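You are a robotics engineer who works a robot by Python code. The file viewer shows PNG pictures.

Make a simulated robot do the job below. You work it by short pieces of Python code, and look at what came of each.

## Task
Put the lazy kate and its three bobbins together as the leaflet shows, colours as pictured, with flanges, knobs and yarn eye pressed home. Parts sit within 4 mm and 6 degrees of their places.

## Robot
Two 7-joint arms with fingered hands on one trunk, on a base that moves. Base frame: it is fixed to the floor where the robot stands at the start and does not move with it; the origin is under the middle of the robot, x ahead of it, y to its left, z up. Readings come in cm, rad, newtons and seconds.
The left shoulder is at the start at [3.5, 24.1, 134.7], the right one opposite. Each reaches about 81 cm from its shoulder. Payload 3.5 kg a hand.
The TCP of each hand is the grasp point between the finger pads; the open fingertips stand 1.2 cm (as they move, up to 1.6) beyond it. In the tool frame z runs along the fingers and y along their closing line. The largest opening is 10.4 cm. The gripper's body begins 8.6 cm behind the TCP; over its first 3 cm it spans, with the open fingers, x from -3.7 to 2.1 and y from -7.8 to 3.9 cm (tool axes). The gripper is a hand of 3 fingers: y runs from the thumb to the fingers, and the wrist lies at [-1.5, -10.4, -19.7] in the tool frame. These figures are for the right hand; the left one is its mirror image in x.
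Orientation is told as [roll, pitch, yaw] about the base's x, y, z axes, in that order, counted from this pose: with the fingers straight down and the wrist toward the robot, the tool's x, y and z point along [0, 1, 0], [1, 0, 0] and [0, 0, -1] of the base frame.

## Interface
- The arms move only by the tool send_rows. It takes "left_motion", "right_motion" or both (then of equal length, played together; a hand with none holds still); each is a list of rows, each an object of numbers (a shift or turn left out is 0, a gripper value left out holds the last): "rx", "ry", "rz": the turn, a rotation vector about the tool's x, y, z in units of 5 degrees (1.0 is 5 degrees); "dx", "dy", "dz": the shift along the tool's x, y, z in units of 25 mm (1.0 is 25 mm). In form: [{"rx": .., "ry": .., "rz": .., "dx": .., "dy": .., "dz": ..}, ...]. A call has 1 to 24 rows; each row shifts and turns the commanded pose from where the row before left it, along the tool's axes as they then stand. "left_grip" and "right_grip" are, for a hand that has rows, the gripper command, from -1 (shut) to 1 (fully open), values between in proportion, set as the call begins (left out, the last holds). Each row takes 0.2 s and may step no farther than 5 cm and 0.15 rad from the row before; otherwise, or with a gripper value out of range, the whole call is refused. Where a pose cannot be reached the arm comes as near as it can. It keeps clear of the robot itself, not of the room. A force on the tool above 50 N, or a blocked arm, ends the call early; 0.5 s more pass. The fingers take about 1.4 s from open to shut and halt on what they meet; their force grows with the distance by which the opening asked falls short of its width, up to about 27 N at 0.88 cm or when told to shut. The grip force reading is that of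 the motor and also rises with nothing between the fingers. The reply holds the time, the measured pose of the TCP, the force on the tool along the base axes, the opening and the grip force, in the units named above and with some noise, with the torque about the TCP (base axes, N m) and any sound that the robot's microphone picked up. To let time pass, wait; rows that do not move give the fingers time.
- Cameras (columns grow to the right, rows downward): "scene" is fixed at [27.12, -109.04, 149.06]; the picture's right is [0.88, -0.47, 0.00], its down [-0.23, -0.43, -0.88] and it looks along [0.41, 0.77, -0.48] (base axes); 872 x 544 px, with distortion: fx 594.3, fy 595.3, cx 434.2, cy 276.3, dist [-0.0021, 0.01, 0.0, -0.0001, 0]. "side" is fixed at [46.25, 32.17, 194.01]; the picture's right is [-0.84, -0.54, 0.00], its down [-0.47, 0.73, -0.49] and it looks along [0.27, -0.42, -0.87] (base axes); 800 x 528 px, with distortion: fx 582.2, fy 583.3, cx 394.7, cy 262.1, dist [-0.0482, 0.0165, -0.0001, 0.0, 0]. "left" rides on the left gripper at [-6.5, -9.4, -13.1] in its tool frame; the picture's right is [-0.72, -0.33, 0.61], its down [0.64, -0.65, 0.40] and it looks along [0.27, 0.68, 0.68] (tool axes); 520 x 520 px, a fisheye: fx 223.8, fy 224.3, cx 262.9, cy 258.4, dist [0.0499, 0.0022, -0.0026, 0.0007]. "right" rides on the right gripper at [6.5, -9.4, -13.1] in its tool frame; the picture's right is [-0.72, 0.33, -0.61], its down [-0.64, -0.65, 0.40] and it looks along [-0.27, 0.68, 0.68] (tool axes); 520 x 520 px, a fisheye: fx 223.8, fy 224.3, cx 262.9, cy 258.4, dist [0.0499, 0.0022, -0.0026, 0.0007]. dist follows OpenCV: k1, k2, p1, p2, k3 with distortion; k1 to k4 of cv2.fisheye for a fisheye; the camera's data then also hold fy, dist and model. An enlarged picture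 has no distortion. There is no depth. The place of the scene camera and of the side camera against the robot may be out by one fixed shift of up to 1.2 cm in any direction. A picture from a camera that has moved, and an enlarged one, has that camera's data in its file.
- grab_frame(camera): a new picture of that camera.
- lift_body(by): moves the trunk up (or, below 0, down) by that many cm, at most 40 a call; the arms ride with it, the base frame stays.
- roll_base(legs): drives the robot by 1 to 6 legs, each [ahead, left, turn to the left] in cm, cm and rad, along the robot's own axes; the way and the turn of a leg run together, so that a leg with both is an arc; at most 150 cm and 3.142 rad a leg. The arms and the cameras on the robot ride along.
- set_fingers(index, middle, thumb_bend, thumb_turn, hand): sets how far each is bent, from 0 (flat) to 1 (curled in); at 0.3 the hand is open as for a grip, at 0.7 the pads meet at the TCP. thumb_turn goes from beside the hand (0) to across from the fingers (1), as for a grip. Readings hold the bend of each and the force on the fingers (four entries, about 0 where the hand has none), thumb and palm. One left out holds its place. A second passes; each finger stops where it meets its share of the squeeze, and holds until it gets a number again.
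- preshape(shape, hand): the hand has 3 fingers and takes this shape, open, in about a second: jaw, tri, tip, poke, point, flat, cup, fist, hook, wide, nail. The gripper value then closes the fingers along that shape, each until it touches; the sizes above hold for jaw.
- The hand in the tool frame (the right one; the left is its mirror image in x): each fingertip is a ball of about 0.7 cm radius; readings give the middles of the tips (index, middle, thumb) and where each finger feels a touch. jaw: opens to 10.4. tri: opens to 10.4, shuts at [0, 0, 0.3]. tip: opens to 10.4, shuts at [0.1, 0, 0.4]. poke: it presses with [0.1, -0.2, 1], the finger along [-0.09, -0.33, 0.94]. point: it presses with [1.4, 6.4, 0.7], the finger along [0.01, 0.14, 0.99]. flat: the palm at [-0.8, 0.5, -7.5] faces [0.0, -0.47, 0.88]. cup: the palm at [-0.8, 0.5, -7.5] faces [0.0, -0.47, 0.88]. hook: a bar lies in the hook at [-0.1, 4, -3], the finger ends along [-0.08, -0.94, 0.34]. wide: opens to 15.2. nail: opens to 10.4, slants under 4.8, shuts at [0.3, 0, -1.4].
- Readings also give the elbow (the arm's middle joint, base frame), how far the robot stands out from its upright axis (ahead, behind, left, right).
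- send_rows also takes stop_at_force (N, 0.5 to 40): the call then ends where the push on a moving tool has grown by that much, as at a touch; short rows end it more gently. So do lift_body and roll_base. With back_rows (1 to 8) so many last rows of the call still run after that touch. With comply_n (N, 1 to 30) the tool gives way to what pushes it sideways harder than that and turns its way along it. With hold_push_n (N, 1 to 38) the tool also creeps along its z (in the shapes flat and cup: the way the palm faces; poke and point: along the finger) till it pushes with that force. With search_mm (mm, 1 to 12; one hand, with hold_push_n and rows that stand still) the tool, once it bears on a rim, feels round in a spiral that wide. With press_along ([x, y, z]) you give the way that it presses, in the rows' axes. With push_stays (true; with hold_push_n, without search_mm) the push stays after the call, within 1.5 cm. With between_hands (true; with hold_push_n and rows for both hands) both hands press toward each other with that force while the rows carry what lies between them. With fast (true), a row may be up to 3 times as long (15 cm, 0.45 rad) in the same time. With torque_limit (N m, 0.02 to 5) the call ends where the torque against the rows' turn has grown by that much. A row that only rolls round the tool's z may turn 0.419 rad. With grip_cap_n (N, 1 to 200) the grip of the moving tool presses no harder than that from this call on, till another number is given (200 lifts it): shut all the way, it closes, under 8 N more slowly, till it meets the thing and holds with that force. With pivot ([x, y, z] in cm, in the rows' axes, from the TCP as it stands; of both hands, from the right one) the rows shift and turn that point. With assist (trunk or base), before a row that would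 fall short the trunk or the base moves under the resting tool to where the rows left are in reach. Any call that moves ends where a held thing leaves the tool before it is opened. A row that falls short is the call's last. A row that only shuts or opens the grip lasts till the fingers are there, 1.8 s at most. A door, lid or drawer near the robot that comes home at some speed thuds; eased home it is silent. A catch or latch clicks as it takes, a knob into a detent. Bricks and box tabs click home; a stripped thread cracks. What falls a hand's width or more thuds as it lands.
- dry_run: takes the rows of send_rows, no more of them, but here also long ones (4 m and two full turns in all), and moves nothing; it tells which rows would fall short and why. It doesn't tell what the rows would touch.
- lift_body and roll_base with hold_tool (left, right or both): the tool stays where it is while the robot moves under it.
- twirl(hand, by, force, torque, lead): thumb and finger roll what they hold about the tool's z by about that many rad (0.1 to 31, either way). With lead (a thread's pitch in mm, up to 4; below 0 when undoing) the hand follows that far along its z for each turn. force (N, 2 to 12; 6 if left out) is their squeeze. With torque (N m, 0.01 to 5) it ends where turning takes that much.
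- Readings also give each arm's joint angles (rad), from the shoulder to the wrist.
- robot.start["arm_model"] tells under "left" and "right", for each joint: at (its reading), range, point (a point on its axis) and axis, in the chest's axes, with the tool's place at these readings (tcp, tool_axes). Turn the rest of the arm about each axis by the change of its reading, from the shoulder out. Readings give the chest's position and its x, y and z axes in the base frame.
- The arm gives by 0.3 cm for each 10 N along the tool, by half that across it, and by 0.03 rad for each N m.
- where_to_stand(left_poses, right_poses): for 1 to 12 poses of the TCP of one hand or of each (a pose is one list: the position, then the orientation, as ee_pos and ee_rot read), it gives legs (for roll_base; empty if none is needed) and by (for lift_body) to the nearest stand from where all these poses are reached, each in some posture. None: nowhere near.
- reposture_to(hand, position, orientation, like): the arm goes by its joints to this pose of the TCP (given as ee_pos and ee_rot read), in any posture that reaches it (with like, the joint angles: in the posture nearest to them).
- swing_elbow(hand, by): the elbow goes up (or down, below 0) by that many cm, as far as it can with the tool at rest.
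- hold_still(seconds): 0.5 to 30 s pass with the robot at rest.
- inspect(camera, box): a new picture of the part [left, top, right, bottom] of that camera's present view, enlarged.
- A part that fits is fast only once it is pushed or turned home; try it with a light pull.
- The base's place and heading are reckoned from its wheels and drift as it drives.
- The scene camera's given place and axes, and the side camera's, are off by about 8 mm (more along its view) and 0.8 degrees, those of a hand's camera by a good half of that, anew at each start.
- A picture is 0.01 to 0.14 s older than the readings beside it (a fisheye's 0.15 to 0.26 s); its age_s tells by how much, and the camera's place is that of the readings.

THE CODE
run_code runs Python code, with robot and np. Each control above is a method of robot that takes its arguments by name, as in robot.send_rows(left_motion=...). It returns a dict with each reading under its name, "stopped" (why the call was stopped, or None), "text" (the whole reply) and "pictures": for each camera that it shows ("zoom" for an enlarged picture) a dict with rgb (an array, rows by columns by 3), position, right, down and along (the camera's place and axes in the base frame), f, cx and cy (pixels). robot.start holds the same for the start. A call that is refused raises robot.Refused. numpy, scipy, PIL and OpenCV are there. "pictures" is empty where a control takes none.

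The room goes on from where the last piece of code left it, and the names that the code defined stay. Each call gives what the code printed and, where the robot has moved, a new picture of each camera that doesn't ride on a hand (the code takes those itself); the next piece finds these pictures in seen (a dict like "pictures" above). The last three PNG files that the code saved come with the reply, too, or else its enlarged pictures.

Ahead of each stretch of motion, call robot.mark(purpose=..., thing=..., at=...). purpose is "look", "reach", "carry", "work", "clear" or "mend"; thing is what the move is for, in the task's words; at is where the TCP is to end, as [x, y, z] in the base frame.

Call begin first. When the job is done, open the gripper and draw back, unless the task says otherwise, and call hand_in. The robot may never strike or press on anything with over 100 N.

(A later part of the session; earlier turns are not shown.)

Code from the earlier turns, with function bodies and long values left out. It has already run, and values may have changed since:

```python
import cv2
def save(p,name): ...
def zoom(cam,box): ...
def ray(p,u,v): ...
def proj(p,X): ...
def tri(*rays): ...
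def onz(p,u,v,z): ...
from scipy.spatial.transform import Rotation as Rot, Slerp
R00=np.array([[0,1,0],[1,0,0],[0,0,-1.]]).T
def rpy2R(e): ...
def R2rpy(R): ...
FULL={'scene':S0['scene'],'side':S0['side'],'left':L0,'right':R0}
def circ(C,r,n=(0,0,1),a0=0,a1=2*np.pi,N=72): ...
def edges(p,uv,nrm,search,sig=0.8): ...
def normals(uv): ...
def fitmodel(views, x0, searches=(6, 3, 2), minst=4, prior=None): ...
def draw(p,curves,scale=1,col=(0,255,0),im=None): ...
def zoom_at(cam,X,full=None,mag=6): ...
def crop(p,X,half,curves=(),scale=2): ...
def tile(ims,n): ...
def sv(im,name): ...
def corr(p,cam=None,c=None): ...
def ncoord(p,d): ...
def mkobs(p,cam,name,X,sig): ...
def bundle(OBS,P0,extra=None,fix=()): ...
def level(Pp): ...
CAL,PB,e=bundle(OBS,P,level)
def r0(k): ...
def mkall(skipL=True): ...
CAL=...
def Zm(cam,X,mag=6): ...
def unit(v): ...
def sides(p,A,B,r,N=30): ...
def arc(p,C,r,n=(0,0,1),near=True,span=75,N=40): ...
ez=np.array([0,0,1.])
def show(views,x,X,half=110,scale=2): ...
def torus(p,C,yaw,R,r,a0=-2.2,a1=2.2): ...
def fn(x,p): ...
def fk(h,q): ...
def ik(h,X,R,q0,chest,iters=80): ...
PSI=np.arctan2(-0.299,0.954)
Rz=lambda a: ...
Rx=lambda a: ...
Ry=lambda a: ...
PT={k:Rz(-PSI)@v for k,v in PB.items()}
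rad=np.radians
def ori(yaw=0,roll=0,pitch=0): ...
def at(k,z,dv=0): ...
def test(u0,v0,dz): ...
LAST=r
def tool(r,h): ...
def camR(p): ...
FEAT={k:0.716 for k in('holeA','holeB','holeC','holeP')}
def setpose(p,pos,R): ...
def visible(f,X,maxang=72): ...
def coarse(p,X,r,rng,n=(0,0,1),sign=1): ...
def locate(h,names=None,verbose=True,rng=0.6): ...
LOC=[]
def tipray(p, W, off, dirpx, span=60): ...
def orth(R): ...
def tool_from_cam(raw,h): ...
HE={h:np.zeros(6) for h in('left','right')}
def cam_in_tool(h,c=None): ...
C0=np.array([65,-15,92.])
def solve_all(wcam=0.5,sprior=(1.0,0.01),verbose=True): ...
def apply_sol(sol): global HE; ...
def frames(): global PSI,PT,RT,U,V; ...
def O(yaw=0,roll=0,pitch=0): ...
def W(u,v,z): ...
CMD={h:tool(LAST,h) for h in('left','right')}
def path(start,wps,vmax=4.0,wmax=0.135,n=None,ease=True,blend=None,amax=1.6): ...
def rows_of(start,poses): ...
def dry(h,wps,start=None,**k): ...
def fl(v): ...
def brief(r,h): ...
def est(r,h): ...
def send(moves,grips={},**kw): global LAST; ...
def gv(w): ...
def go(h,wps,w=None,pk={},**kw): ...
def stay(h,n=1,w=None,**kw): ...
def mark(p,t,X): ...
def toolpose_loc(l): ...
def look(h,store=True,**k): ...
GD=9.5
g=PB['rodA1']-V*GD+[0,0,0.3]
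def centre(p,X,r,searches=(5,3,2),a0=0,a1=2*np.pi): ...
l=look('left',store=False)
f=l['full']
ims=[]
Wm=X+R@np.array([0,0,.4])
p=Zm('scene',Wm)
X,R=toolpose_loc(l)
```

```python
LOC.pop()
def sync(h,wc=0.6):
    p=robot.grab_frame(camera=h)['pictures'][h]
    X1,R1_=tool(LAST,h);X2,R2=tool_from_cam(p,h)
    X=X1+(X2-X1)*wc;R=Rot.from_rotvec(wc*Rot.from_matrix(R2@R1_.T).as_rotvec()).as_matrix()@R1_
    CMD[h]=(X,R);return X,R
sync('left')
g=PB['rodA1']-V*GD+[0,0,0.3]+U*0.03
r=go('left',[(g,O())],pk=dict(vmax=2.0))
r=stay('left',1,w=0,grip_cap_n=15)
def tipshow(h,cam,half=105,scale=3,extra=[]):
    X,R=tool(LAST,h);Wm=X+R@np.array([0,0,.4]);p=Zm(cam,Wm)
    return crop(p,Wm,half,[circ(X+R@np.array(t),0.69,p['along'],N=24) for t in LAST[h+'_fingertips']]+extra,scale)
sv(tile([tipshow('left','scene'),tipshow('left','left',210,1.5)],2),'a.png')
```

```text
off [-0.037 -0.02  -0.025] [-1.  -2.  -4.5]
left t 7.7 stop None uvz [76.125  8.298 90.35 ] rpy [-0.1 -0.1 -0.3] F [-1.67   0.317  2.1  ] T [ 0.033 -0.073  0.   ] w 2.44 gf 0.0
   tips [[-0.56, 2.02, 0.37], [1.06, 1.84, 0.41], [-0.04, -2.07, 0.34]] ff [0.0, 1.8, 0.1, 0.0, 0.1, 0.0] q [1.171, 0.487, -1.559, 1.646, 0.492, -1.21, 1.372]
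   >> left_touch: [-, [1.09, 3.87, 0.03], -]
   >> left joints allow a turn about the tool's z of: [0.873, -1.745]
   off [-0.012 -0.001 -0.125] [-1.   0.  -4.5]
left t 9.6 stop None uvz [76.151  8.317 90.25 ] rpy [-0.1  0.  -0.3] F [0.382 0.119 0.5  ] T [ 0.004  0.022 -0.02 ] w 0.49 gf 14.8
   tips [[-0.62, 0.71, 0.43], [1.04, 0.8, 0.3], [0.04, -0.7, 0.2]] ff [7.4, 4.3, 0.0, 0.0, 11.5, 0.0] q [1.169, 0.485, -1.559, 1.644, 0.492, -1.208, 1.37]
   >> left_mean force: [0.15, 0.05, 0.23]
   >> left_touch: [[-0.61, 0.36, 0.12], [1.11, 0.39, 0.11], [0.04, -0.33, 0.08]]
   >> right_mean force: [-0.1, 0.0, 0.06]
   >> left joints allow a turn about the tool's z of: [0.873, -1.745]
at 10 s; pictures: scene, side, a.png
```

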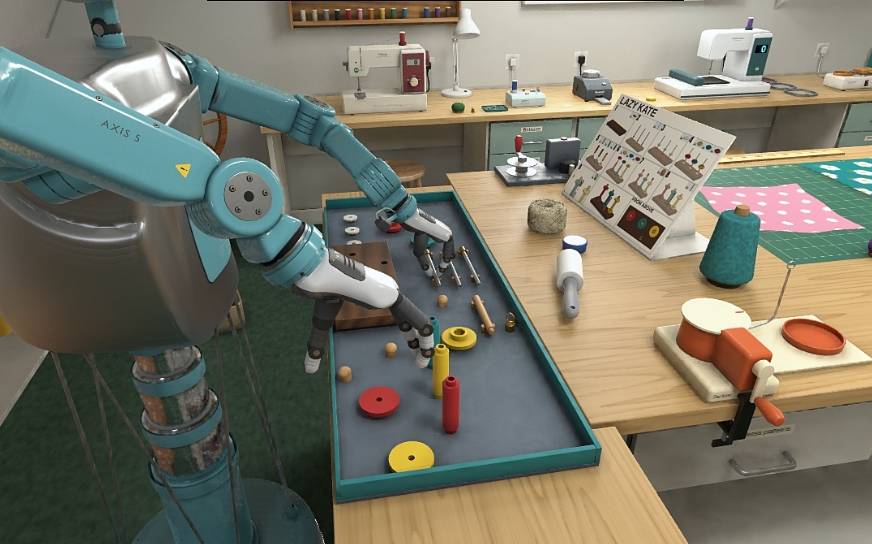

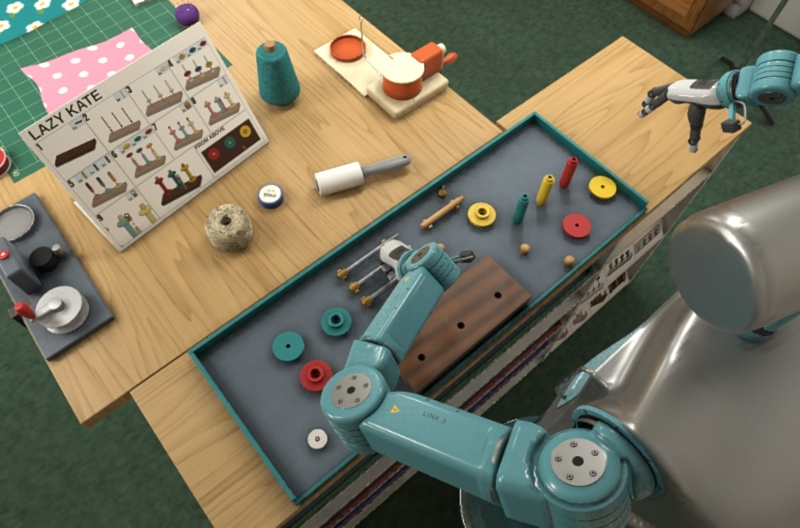

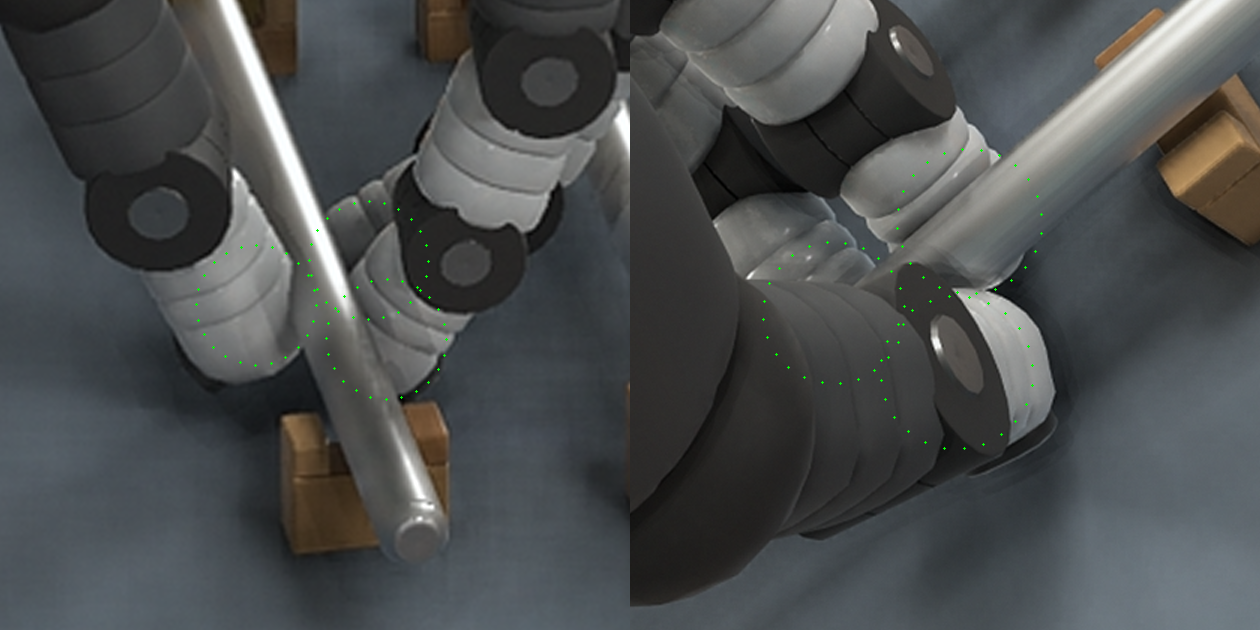

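```python
def path(start,wps,vmax=4.0,wmax=0.135,n=None,ease=True,blend=None,settle=0,_old=path):
    ps=_old(start,wps,vmax=vmax,wmax=wmax,n=n,ease=ease,blend=blend)
    return ps+[ps[-1]]*settle
sync('left')
X0=CMD['left'][0];H=PB['holeC']
wps=[(X0+[0,0,5],O()),((X0+H)/2*[1,1,0]+[0,0,104.5],O(0,-55)),(H+[0,0,13],O(0,-90)),(H+[0,0,GD+0.9],None)]
mark('carry','spindle rod',H+[0,0,GD-2])
r=go('left',wps,pk=dict(settle=2))
l=look('left')
f=l['full'] if l else corr(robot.grab_frame(camera='left')['pictures']['left'],'left')
sv(cv2.resize(f['rgb'],None,fx=2,fy=2),'a.png')
ims=[]
for cam in('left','side','scene','right'):
    p=Zm(cam,H+[0,0,1]);ims.append(crop(p,H+[0,0,1],130,[circ(H,.725,N=20)],1.7))
sv(tile(ims,4),'b.png')
```

```text
left t 11.5 stop stopped in row 8 (left hand): the held thing left the tool; the commanded pose is now the measured one uvz [72.076  5.16  99.92 ] rpy [-27.8   0.    0.7] F [ 0.889  0.173 -0.2  ] T [0.01  0.003 0.01 ] w 0.0 gf 11.4
   tips [[-0.56, 0.29, 0.45], [1.11, 0.26, 0.29], [0.12, -0.44, 0.19]] ff [0.0, 0.1, 0.0, 0.1, 0.0, 0.0] q [1.094, 0.745, -1.332, 2.019, 0.602, -1.018, 1.546]
   >> left joints allow a turn about the tool's z of: [0.698, -2.094]
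   >> stopped in row 8 (left hand): the held thing left the tool; the commanded pose is now the measured one
left located ['holeA', 'holeB', 'holeC', 'holeP', 'w1', 'w2', 'w3', 'yelC', 'tealC'] [0.011 0.011 0.002 0.005 0.006 0.003 0.009 0.014 0.011] shift [-0.26   0.142  0.206] rot [ 0.009  0.006 -0.006]
 cam-based TCP [ 71.767   5.345 100.196]  minus reading [-0.309  0.186  0.276] [-12.1  -7.7  -1.9]  minus given [-0.214 -0.112  0.266] [-10.4  -5.3  -1.6]  minus CMD [-0.309  0.186  0.276] [-12.1  -7.7  -1.9]
at 12 s; pictures: scene, side, a.png, b.png
```

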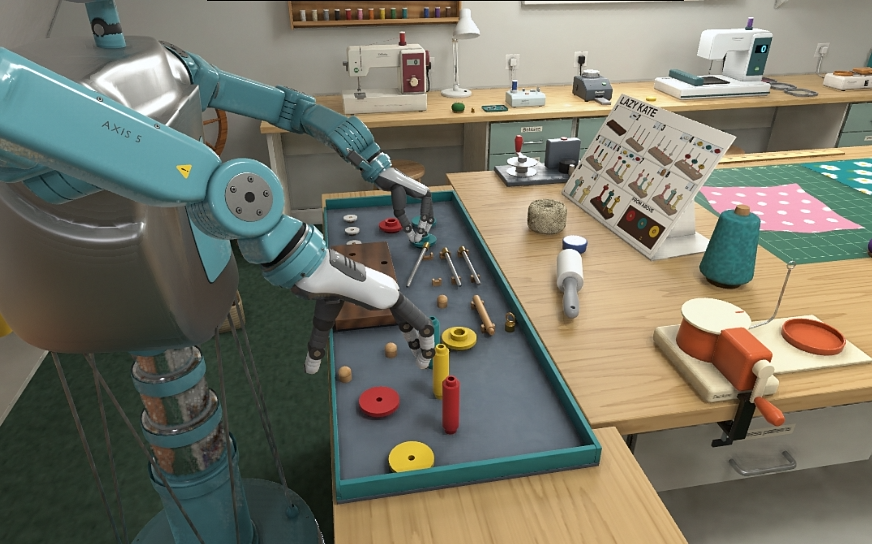

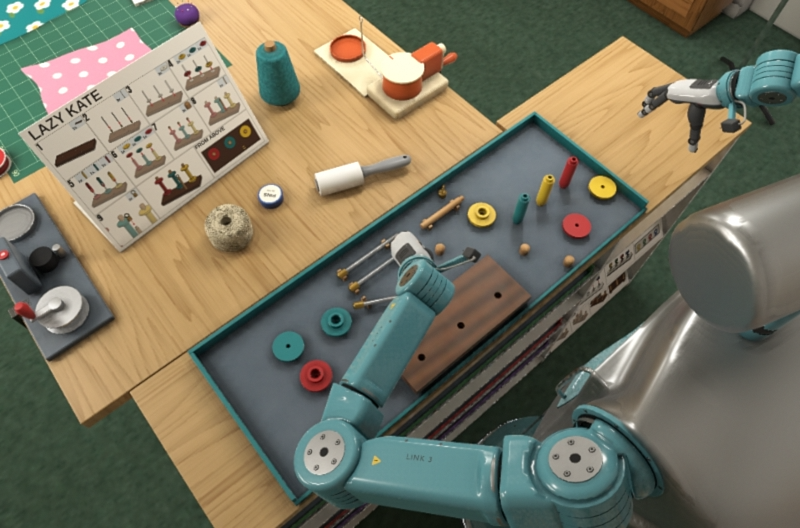

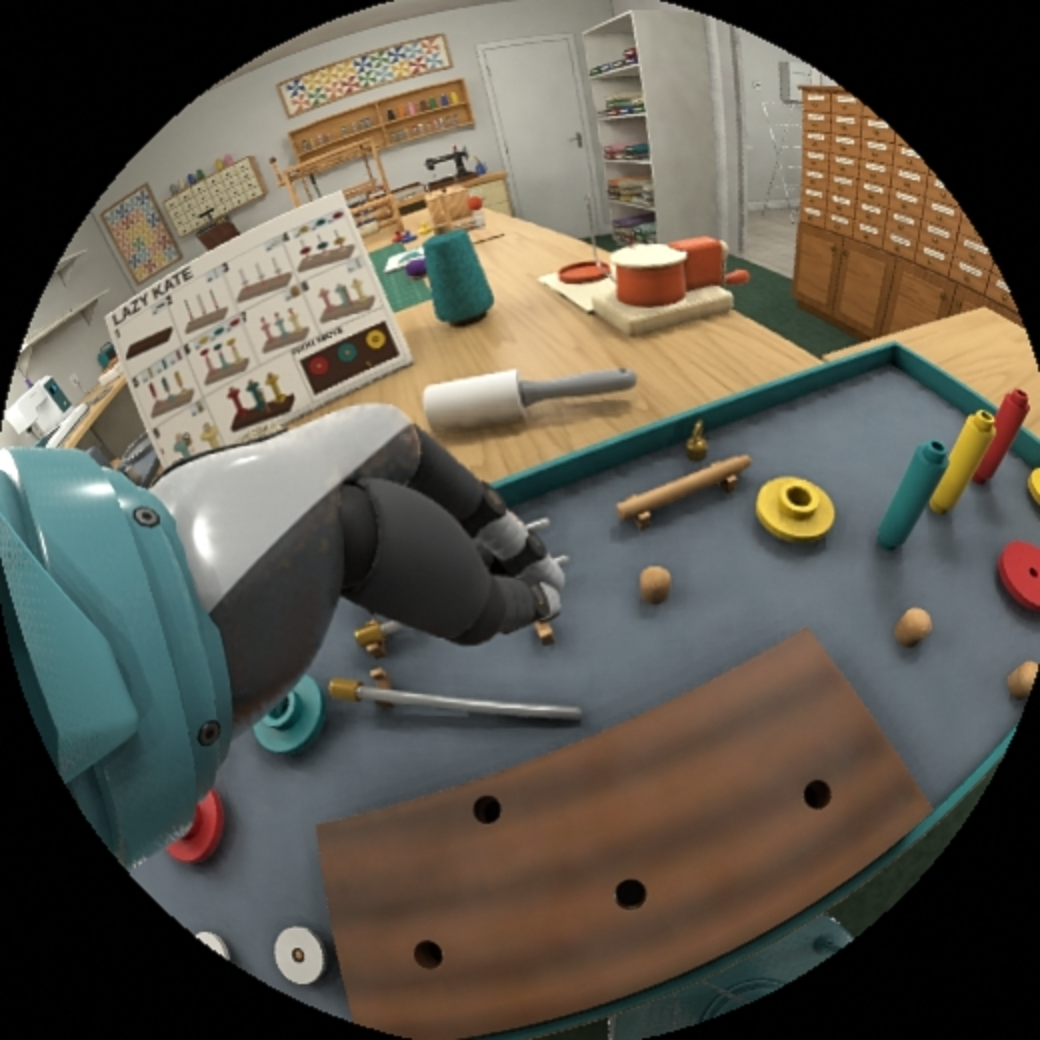

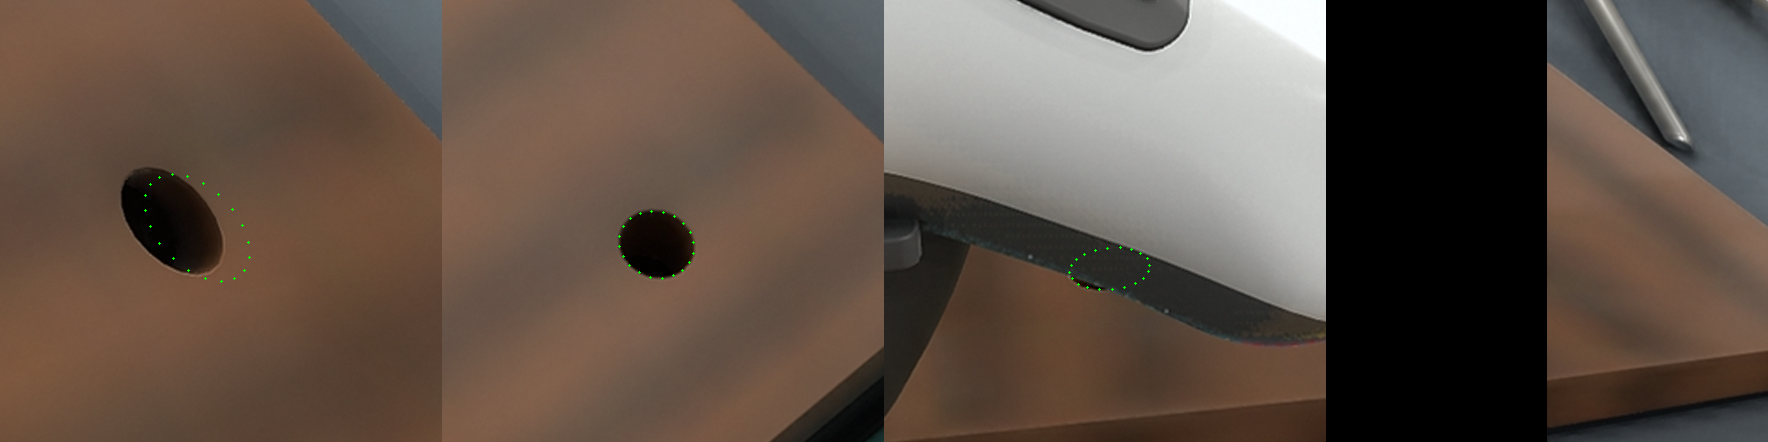

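```python
l=look('left',store=False);f=l['full']
def Zl(l,X,mag=6): return setpose(corr(zoom_at(l['h'],X,l['full'],mag),l['h']),l['pos'],l['R'])
A0=onz(f,330/2,690/2,90.3);B0=onz(f,580/2,713/2,89.1);print(RT.T@A0,RT.T@B0,np.linalg.norm(A0-B0))
M=(A0+B0)/2
ps=[Zl(l,M,3.3),Zm('scene',M),Zm('side',M,5),Zm('right',M,5)]
sv(tile([draw(p,[np.array([A0,B0])],1) for p in ps],2),'a.png')
```

```text
left located ['holeA', 'holeB', 'holeC', 'holeP', 'w1', 'w2', 'w3', 'yelC', 'tealC'] [0.011 0.011 0.003 0.005 0.005 0.003 0.009 0.014 0.011] shift [-0.26   0.142  0.206] rot [ 0.009  0.006 -0.006]
 cam-based TCP [ 71.767   5.345 100.196]  minus reading [-0.309  0.186  0.276] [-12.1  -7.7  -1.9]  minus given [-0.214 -0.112  0.266] [-10.4  -5.3  -1.6]  minus CMD [-0.309  0.186  0.276] [-12.1  -7.7  -1.9]
[76.873 20.32  90.3  ] [70.093  5.279 89.1  ] 16.541834395127438
at 12 s; pictures: a.png
```

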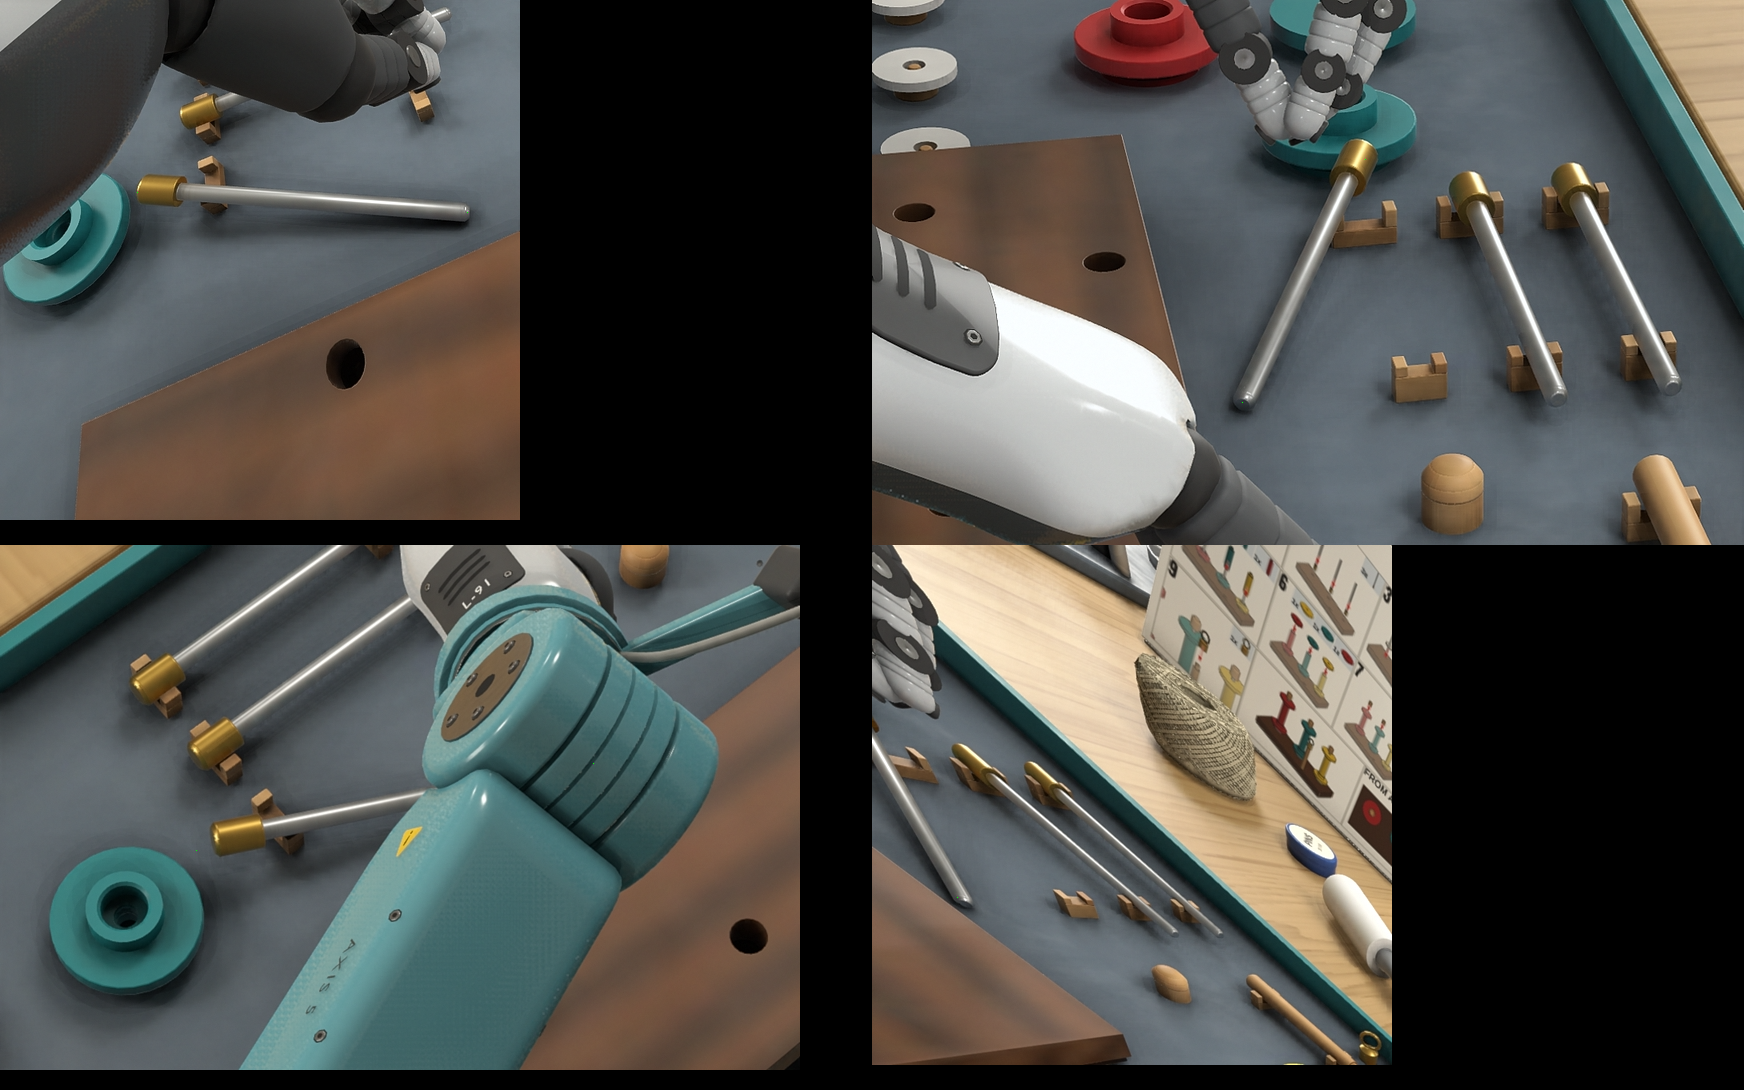

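```python
A1,e=tri(ray(ps[0],139,188),ray(ps[1],1363-872,154),ray(ps[2],215,838-545));B1,e2=tri(ray(ps[0],469,213),ray(ps[1],1242-872,402),ray(ps[3],967-872,902-545))
print(RT.T@A1,e,RT.T@B1,e2,np.linalg.norm(A1-B1))
def rodfn(x,p,foot=True,shaft=(2.5,15.3),tip=False):
    A=x[:3];a=unit(x[3:6]-A)
    out=[]
    if foot: out+=sides(p,A+a*.4,A+a*1.8,0.7,12)
    if shaft: out+=sides(p,A+a*shaft[0],A+a*shaft[1],0.4,25)
    return out
vs=[(ps[0],lambda x:rodfn(x,ps[0])),(ps[1],lambda x:rodfn(x,ps[1])+[arc(ps[1],x[:3]+unit(x[3:]-x[:3])*.17,.7,unit(x[3:]-x[:3]),span=60)]),(ps[2],lambda x:rodfn(x,ps[2],shaft=(2.5,8)))]
x,q=fitmodel(vs,np.r_[A1,B1],searches=(3,2,1.5),minst=3,prior=lambda x:[100*(np.linalg.norm(x[3:]-x[:3])-16),30*(x[5]-89.12)])
print(RT.T@x[:3],RT.T@x[3:],q);RA,RB=x[:3],x[3:]
a=unit(RB-RA);print(RT.T@a,RT.T@(RA+a*6.7))
sv(tile([draw(p,fn(x),1) for p,fn in vs],2),'a.png')
```

```text
[76.615 19.663 90.94 ] [0.17, 0.12, 0.11] [70.15   5.163 89.045] [0.11, 0.13, 0.2] 15.989010564739681
[76.593 19.72  90.89 ] [70.098  5.209 89.091] (0.2, 206, 0.99)
[-0.406 -0.907 -0.112] [73.874 13.644 90.137]
at 12 s; pictures: a.png
```

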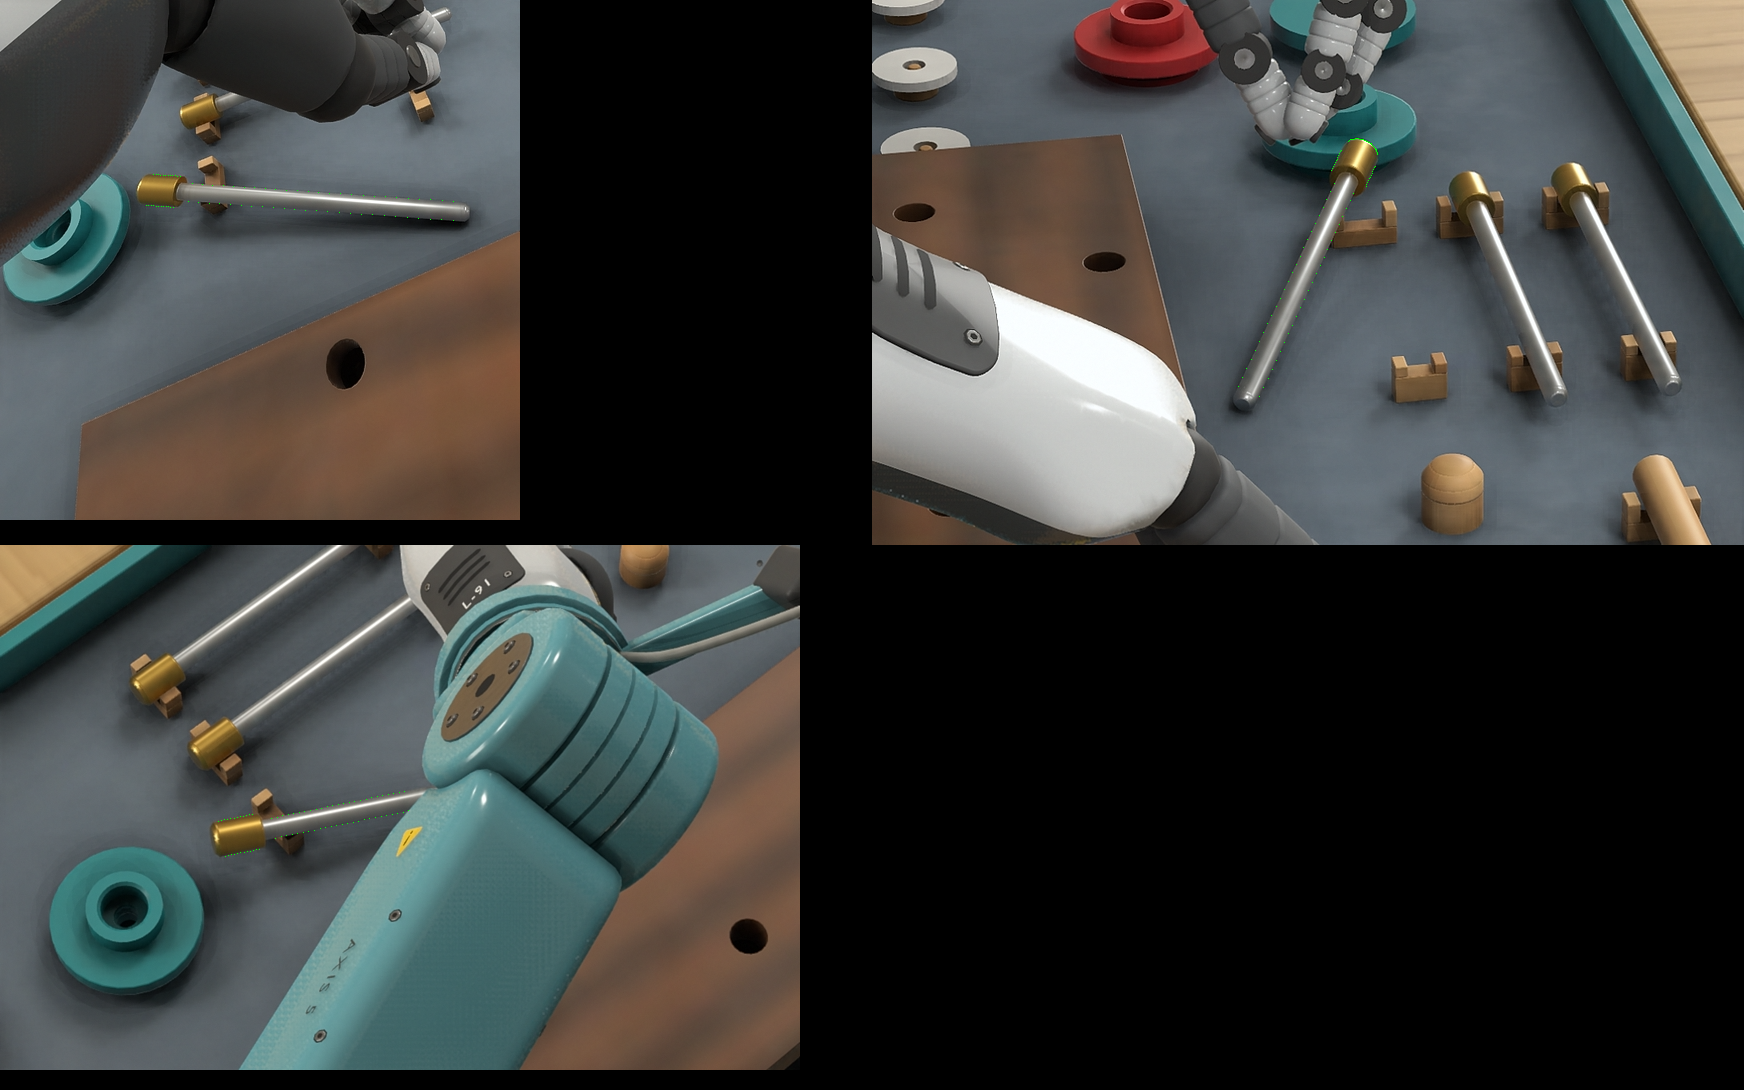

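```python
def rod_grip(A,a,d,zt=0.42,yo=0.0):
    x=-unit(a);z=unit(-ez-x*(-ez@x));y=np.cross(z,x);R=np.array([x,y,z]).T
    return A+unit(a)*d-z*zt+y*yo,R
g,Rg=rod_grip(RA,a,6.7)
sync('left')
mark('mend','spindle rod',g)
r=go('left',[(g+[0,0,5],Rg),(g+[0,0,2.0],Rg)],w=2.0,pk=dict(vmax=3,settle=2))
l=look('left')
sv(tile([tipshow('left','scene'),tipshow('left','left',210,1.5)],2),'a.png')
```

```text
off [0.062 0.095 0.276] [-0.2 -1.  -1.6]
left t 14.7 stop None uvz [73.917 13.696 92.83 ] rpy [  6.5  -0.1 -24.2] F [-0.883  0.143  0.2  ] T [-0.029 -0.009 -0.03 ] w 2.08 gf 0.1
   tips [[-0.58, 1.74, 0.38], [1.17, 1.71, 0.41], [0.01, -1.73, 0.34]] ff [0.1, 0.0, 0.0, 0.0, 0.0, 0.1] q [1.222, 0.74, -1.578, 1.845, 0.606, -1.004, 0.911]
   >> left_mean force: [0.25, 0.0, 0.06]
   >> right_mean force: [0.17, -0.13, 0.0]
   >> left joints allow a turn about the tool's z of: [2.443, -2.618]
left located ['holeA', 'holeB', 'holeP', 'tealU'] [0.004 0.006 0.007 0.001] shift [-0.166  0.127 -0.019] rot [ 0.002 -0.     0.   ]
 cam-based TCP [73.767 13.719 92.724]  minus reading [-0.15   0.023 -0.106] [-2.5  1.  -1.5]  minus given [-0.18   0.05  -0.009] [-0.5 -1.  -1.3]  minus CMD [-0.088  0.118  0.17 ] [-2.7  0.  -3. ]
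at 15 s; pictures: scene, side, a.png
```

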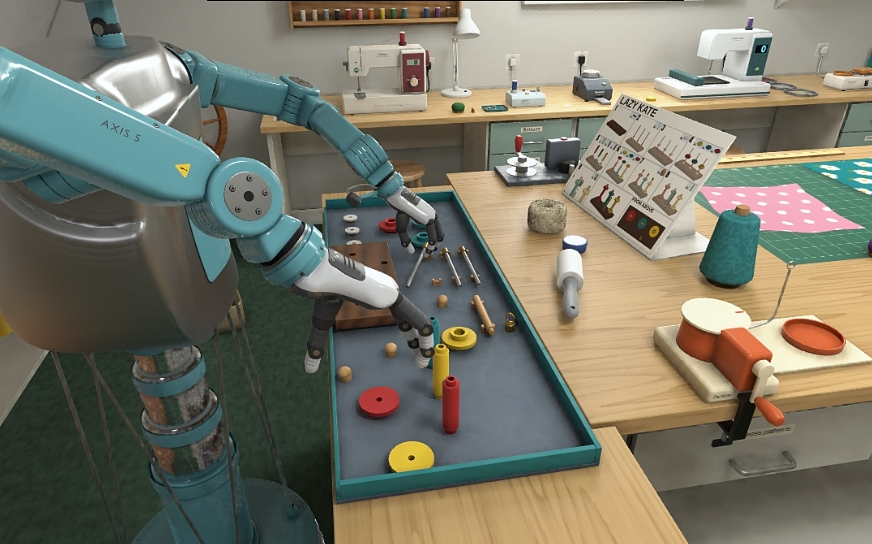

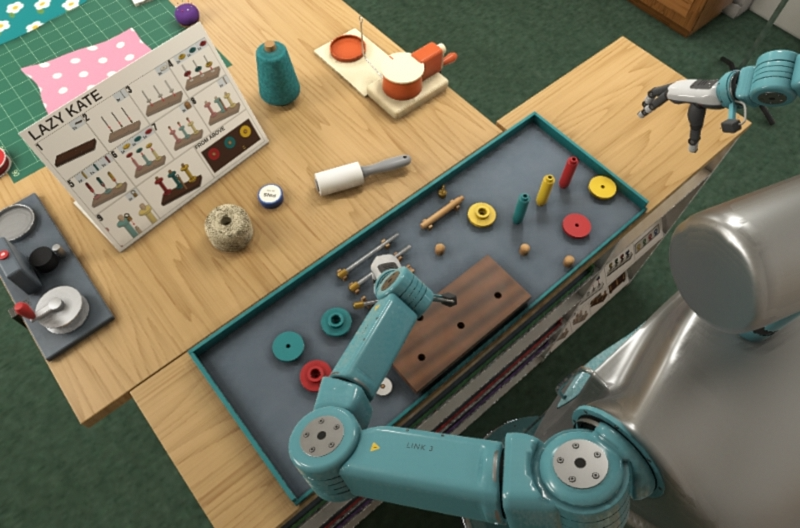

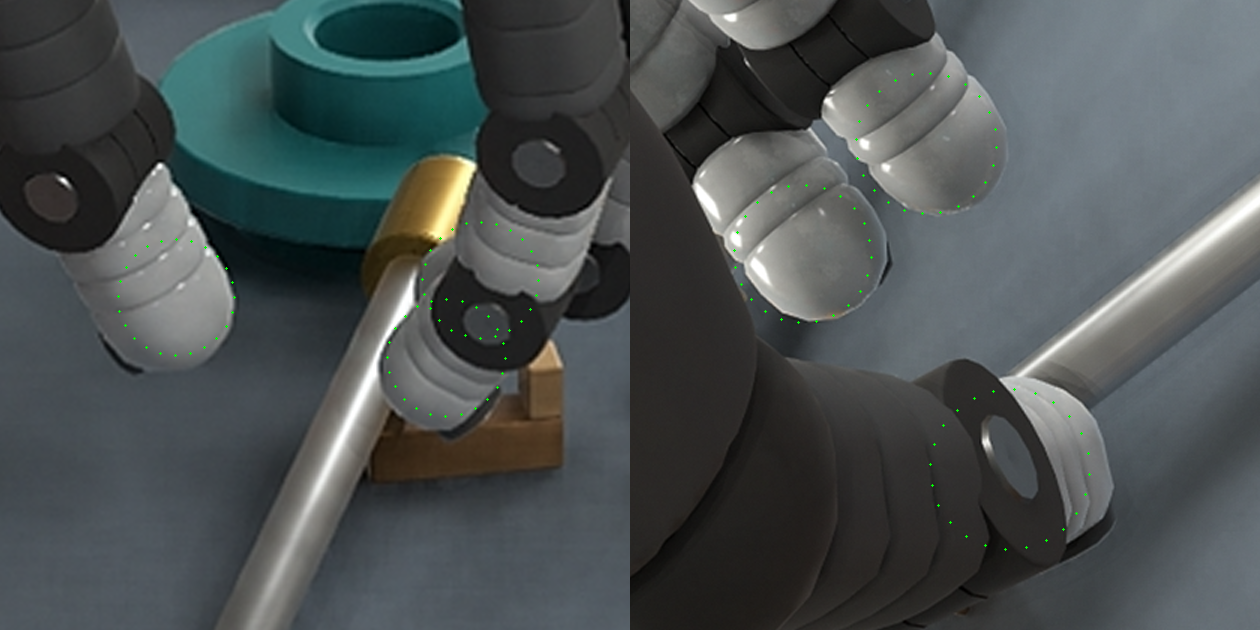

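```python
CMD['left']=toolpose_loc(l)
r=go('left',[(g,Rg)],pk=dict(vmax=1.5))
r=stay('left',1,w=0,grip_cap_n=12)
l=look('left')
sv(tile([tipshow('left','scene'),tipshow('left','left',210,1.5)],2),'a.png')
```

```text
off [ 0.172 -0.122  0.096] [ 9.2  0.3 -2.6]
left t 15.8 stop None uvz [74.026 13.478 90.65 ] rpy [  6.9   0.2 -24.3] F [-0.644 -0.62   0.9  ] T [ 0.022 -0.004  0.01 ] w 2.08 gf 0.1
   tips [[-0.58, 1.74, 0.38], [1.17, 1.71, 0.41], [0.01, -1.73, 0.34]] ff [0.1, 0.0, 0.1, 0.0, 0.0, 0.1] q [1.199, 0.712, -1.611, 1.798, 0.557, -0.972, 0.937]
   >> left joints allow a turn about the tool's z of: [2.269, -2.793]
   off [ 0.157 -0.106  0.096] [ 9.2  0.3 -2.6]
left t 17.1 stop None uvz [74.011 13.494 90.65 ] rpy [  6.9   0.2 -24.3] F [ 0.119 -0.382  0.   ] T [-0.022  0.004 -0.02 ] w 0.41 gf 11.9
   tips [[-0.59, 0.77, 0.4], [1.05, 0.75, 0.34], [0.02, -1.02, 0.34]] ff [3.7, 2.8, 0.0, 0.0, 6.3, 0.1] q [1.199, 0.712, -1.611, 1.798, 0.557, -0.972, 0.937]
   >> left_mean force: [0.1, 0.0, 0.27]
   >> left_touch: [[-0.59, 0.32, 0.28], [1.11, 0.34, 0.38], [-0.02, -0.47, 0.32]]
   >> right_mean force: [0.13, -0.23, -0.13]
   >> left joints allow a turn about the tool's z of: [2.269, -2.793]
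left located ['holeA', 'tealU'] [0.001 0.001] shift [-0.084  0.074  0.062] rot [0.002 0.002 0.001]
 cam-based TCP [73.941 13.455 90.628]  minus reading [-0.07  -0.04  -0.022] [-3.6  0.1  0.5]  minus given [-0.106  0.008  0.048] [-0.7  0.9 -2.3]  minus CMD [ 0.087 -0.146  0.074] [ 5.6  0.3 -2.1]
at 17 s; pictures: scene, side, a.png
```

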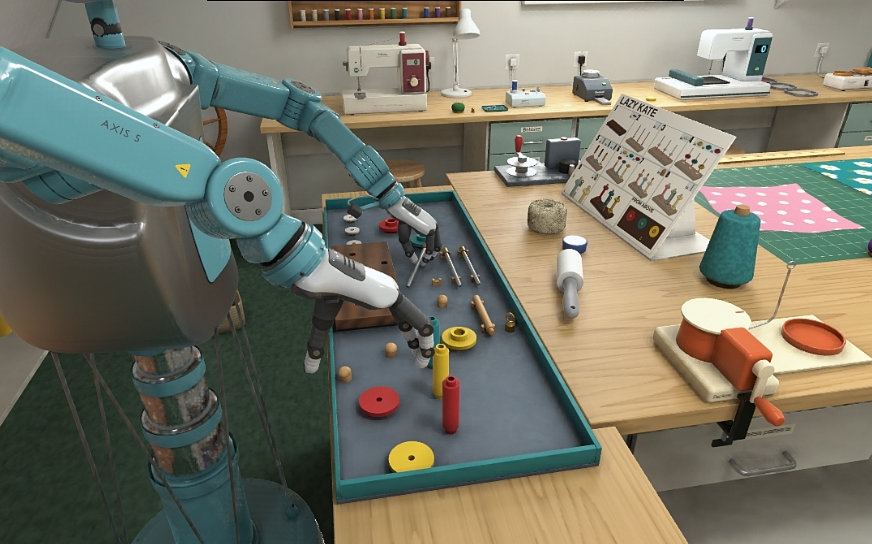

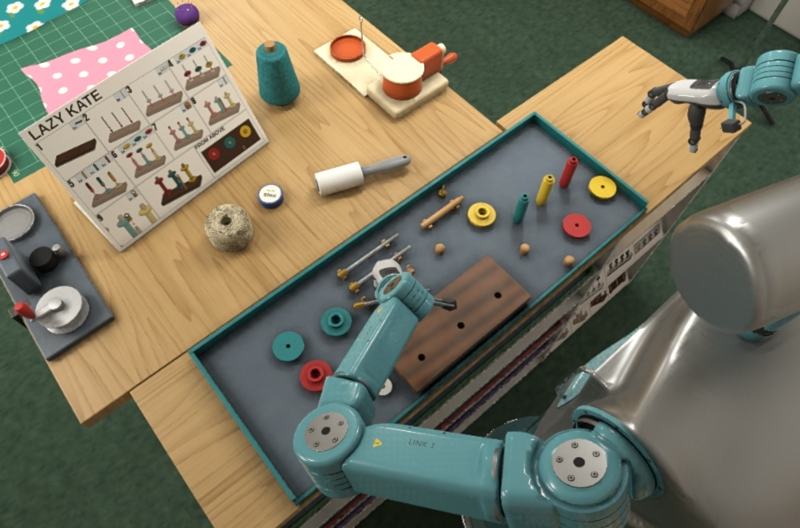

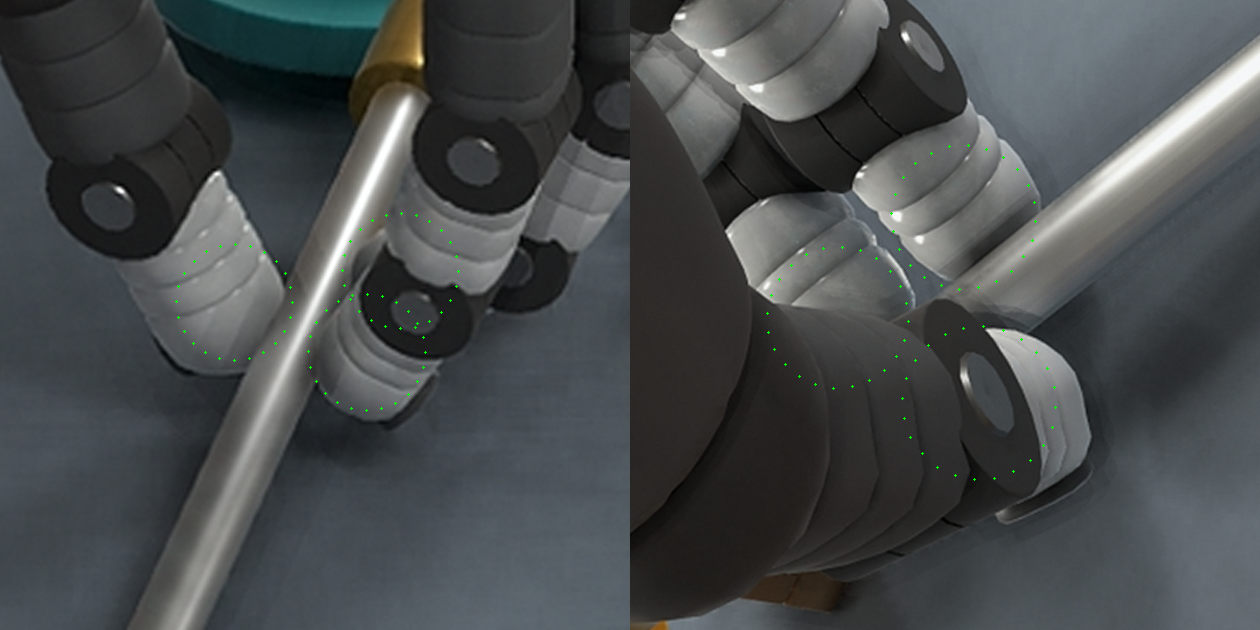

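```python
sync('left');X0,R0_=CMD['left']
mark('carry','spindle rod',H+[0,0,5])
r=go('left',[(X0+[0,0,4],R0_)],pk=dict(vmax=1.0))
f=corr(robot.grab_frame(camera='left')['pictures']['left'],'left')
X,R=tool(LAST,'left');Wm=X+R@np.array([-1,0,.4]);p=Zm('scene',Wm,5)
rodc=[np.array([X+R@np.array([t,-.07,.33]) for t in np.linspace(-9.3,6.7,17)])]
sv(tile([draw(f,rodc,1),draw(p,rodc,1)],2),'a.png')
```

```text
off [-0.111  0.147 -0.168] [ 1.  -1.3 -1.7]
left t 18.6 stop None uvz [73.921 13.613 94.44 ] rpy [  6.9   0.1 -24.3] F [-1.39  0.09 -0.6 ] T [ 0.013 -0.007  0.   ] w 0.31 gf 12.2
   tips [[-0.69, 0.79, 0.39], [1.21, 0.82, 0.37], [0.02, -1.02, 0.34]] ff [6.8, 4.5, 0.0, 0.0, 11.3, 0.0] q [1.262, 0.747, -1.574, 1.878, 0.639, -1.044, 0.904]
   >> left_touch: [[-0.75, 0.41, 0.28], [1.06, 0.36, 0.48], [-0.03, -0.53, 0.38]]
   >> left joints allow a turn about the tool's z of: [2.618, -2.618]
at 19 s; pictures: scene, side, a.png
```

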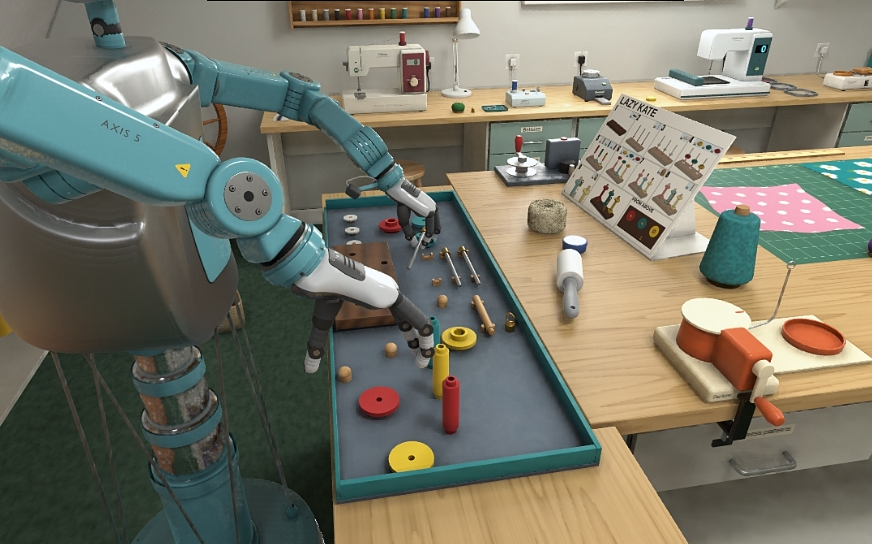

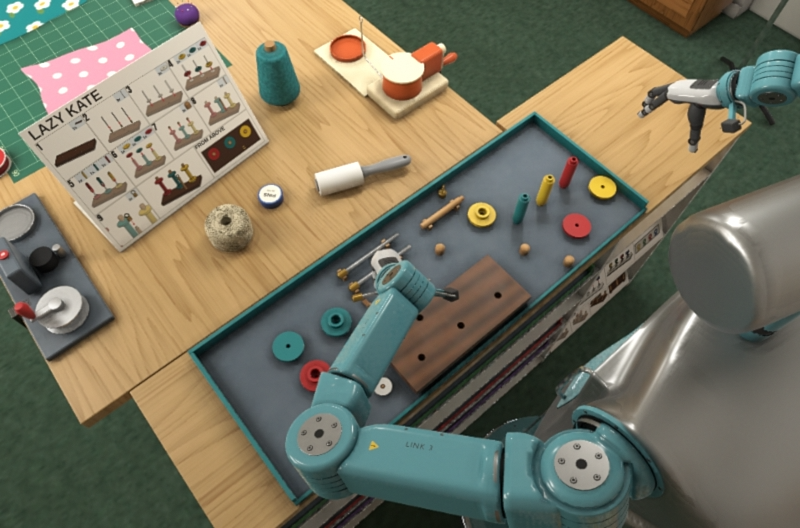

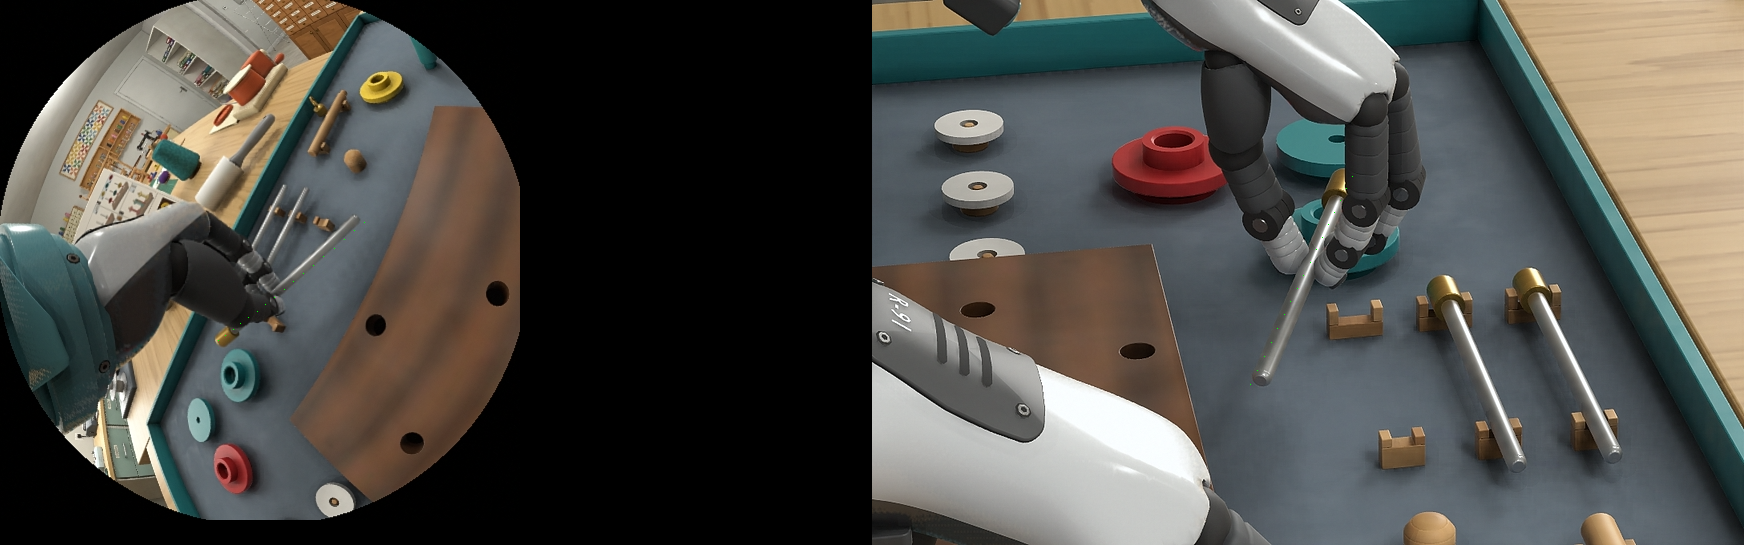

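```python
X0,R0_=CMD['left'];H=PB['holeC']
Rv=O(5,-90)
hov=H+[0,0,6.7+1.0]-Rv@np.array([0,-.07,.38])
wps=[(X0*0.75+hov*.25+[0,0,4.5],Slerp([0,1],Rot.from_matrix([R0_,Rv]))(0.25).as_matrix()),(hov+[0,0,2.5],Rv),(hov,None)]
r=go('left',wps,pk=dict(vmax=3,wmax=0.11,settle=2))
l=look('left')
f=l['full'] if l else corr(robot.grab_frame(camera='left')['pictures']['left'],'left')
sv(cv2.resize(f['rgb'],None,fx=2,fy=2),'a.png')
ims=[]
for cam in('left','side','scene','right'):
    p=Zm(cam,H+[0,0,2]) if cam!='left' else Zl(l,H+[0,0,2]);ims.append(crop(p,H+[0,0,2],200,[circ(H,.725,N=20)],1.1))
sv(tile(ims,4),'b.png')
```

```text
off [-0.098 -0.121 -0.093] [-3.1 -1.3  1.3]
left t 22.9 stop None uvz [59.825 -3.18  99.19 ] rpy [-90.2  -0.1   5.1] F [ 0.161  0.155 -0.4  ] T [-0.007 -0.013  0.   ] w 0.43 gf 12.3
   tips [[-0.67, 0.85, 0.27], [1.08, 0.68, 0.43], [0.02, -1.02, 0.34]] ff [6.4, 5.5, 0.0, 0.0, 11.9, 0.0] q [-0.007, 0.499, -0.752, 1.953, 0.044, 0.033, 1.826]
   >> left_mean force: [-0.09, -0.45, -0.89]
   >> left_touch: [[-0.7, 0.33, 0.32], [1.12, 0.34, 0.33], [-0.03, -0.46, 0.3]]
   >> right_mean force: [0.1, -0.17, 0.24]
   >> left joints allow a turn about the tool's z of: [6.283, -3.491]
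left located ['holeP', 'redU', 'yelU', 'redC', 'yelC', 'tealC'] [0.001 0.002 0.004 0.003 0.001 0.002] shift [-0.148  0.144  0.074] rot [ 0.002  0.001 -0.003]
 cam-based TCP [59.746 -2.958 99.214]  minus reading [-0.079  0.222  0.024] [-1.5  0.9 -1. ]  minus given [-0.164  0.092  0.111] [-3.2  0.3  1.7]  minus CMD [-0.177  0.1   -0.068] [-4.6 -0.4  0.3]
at 23 s; pictures: scene, side, a.png, b.png
```

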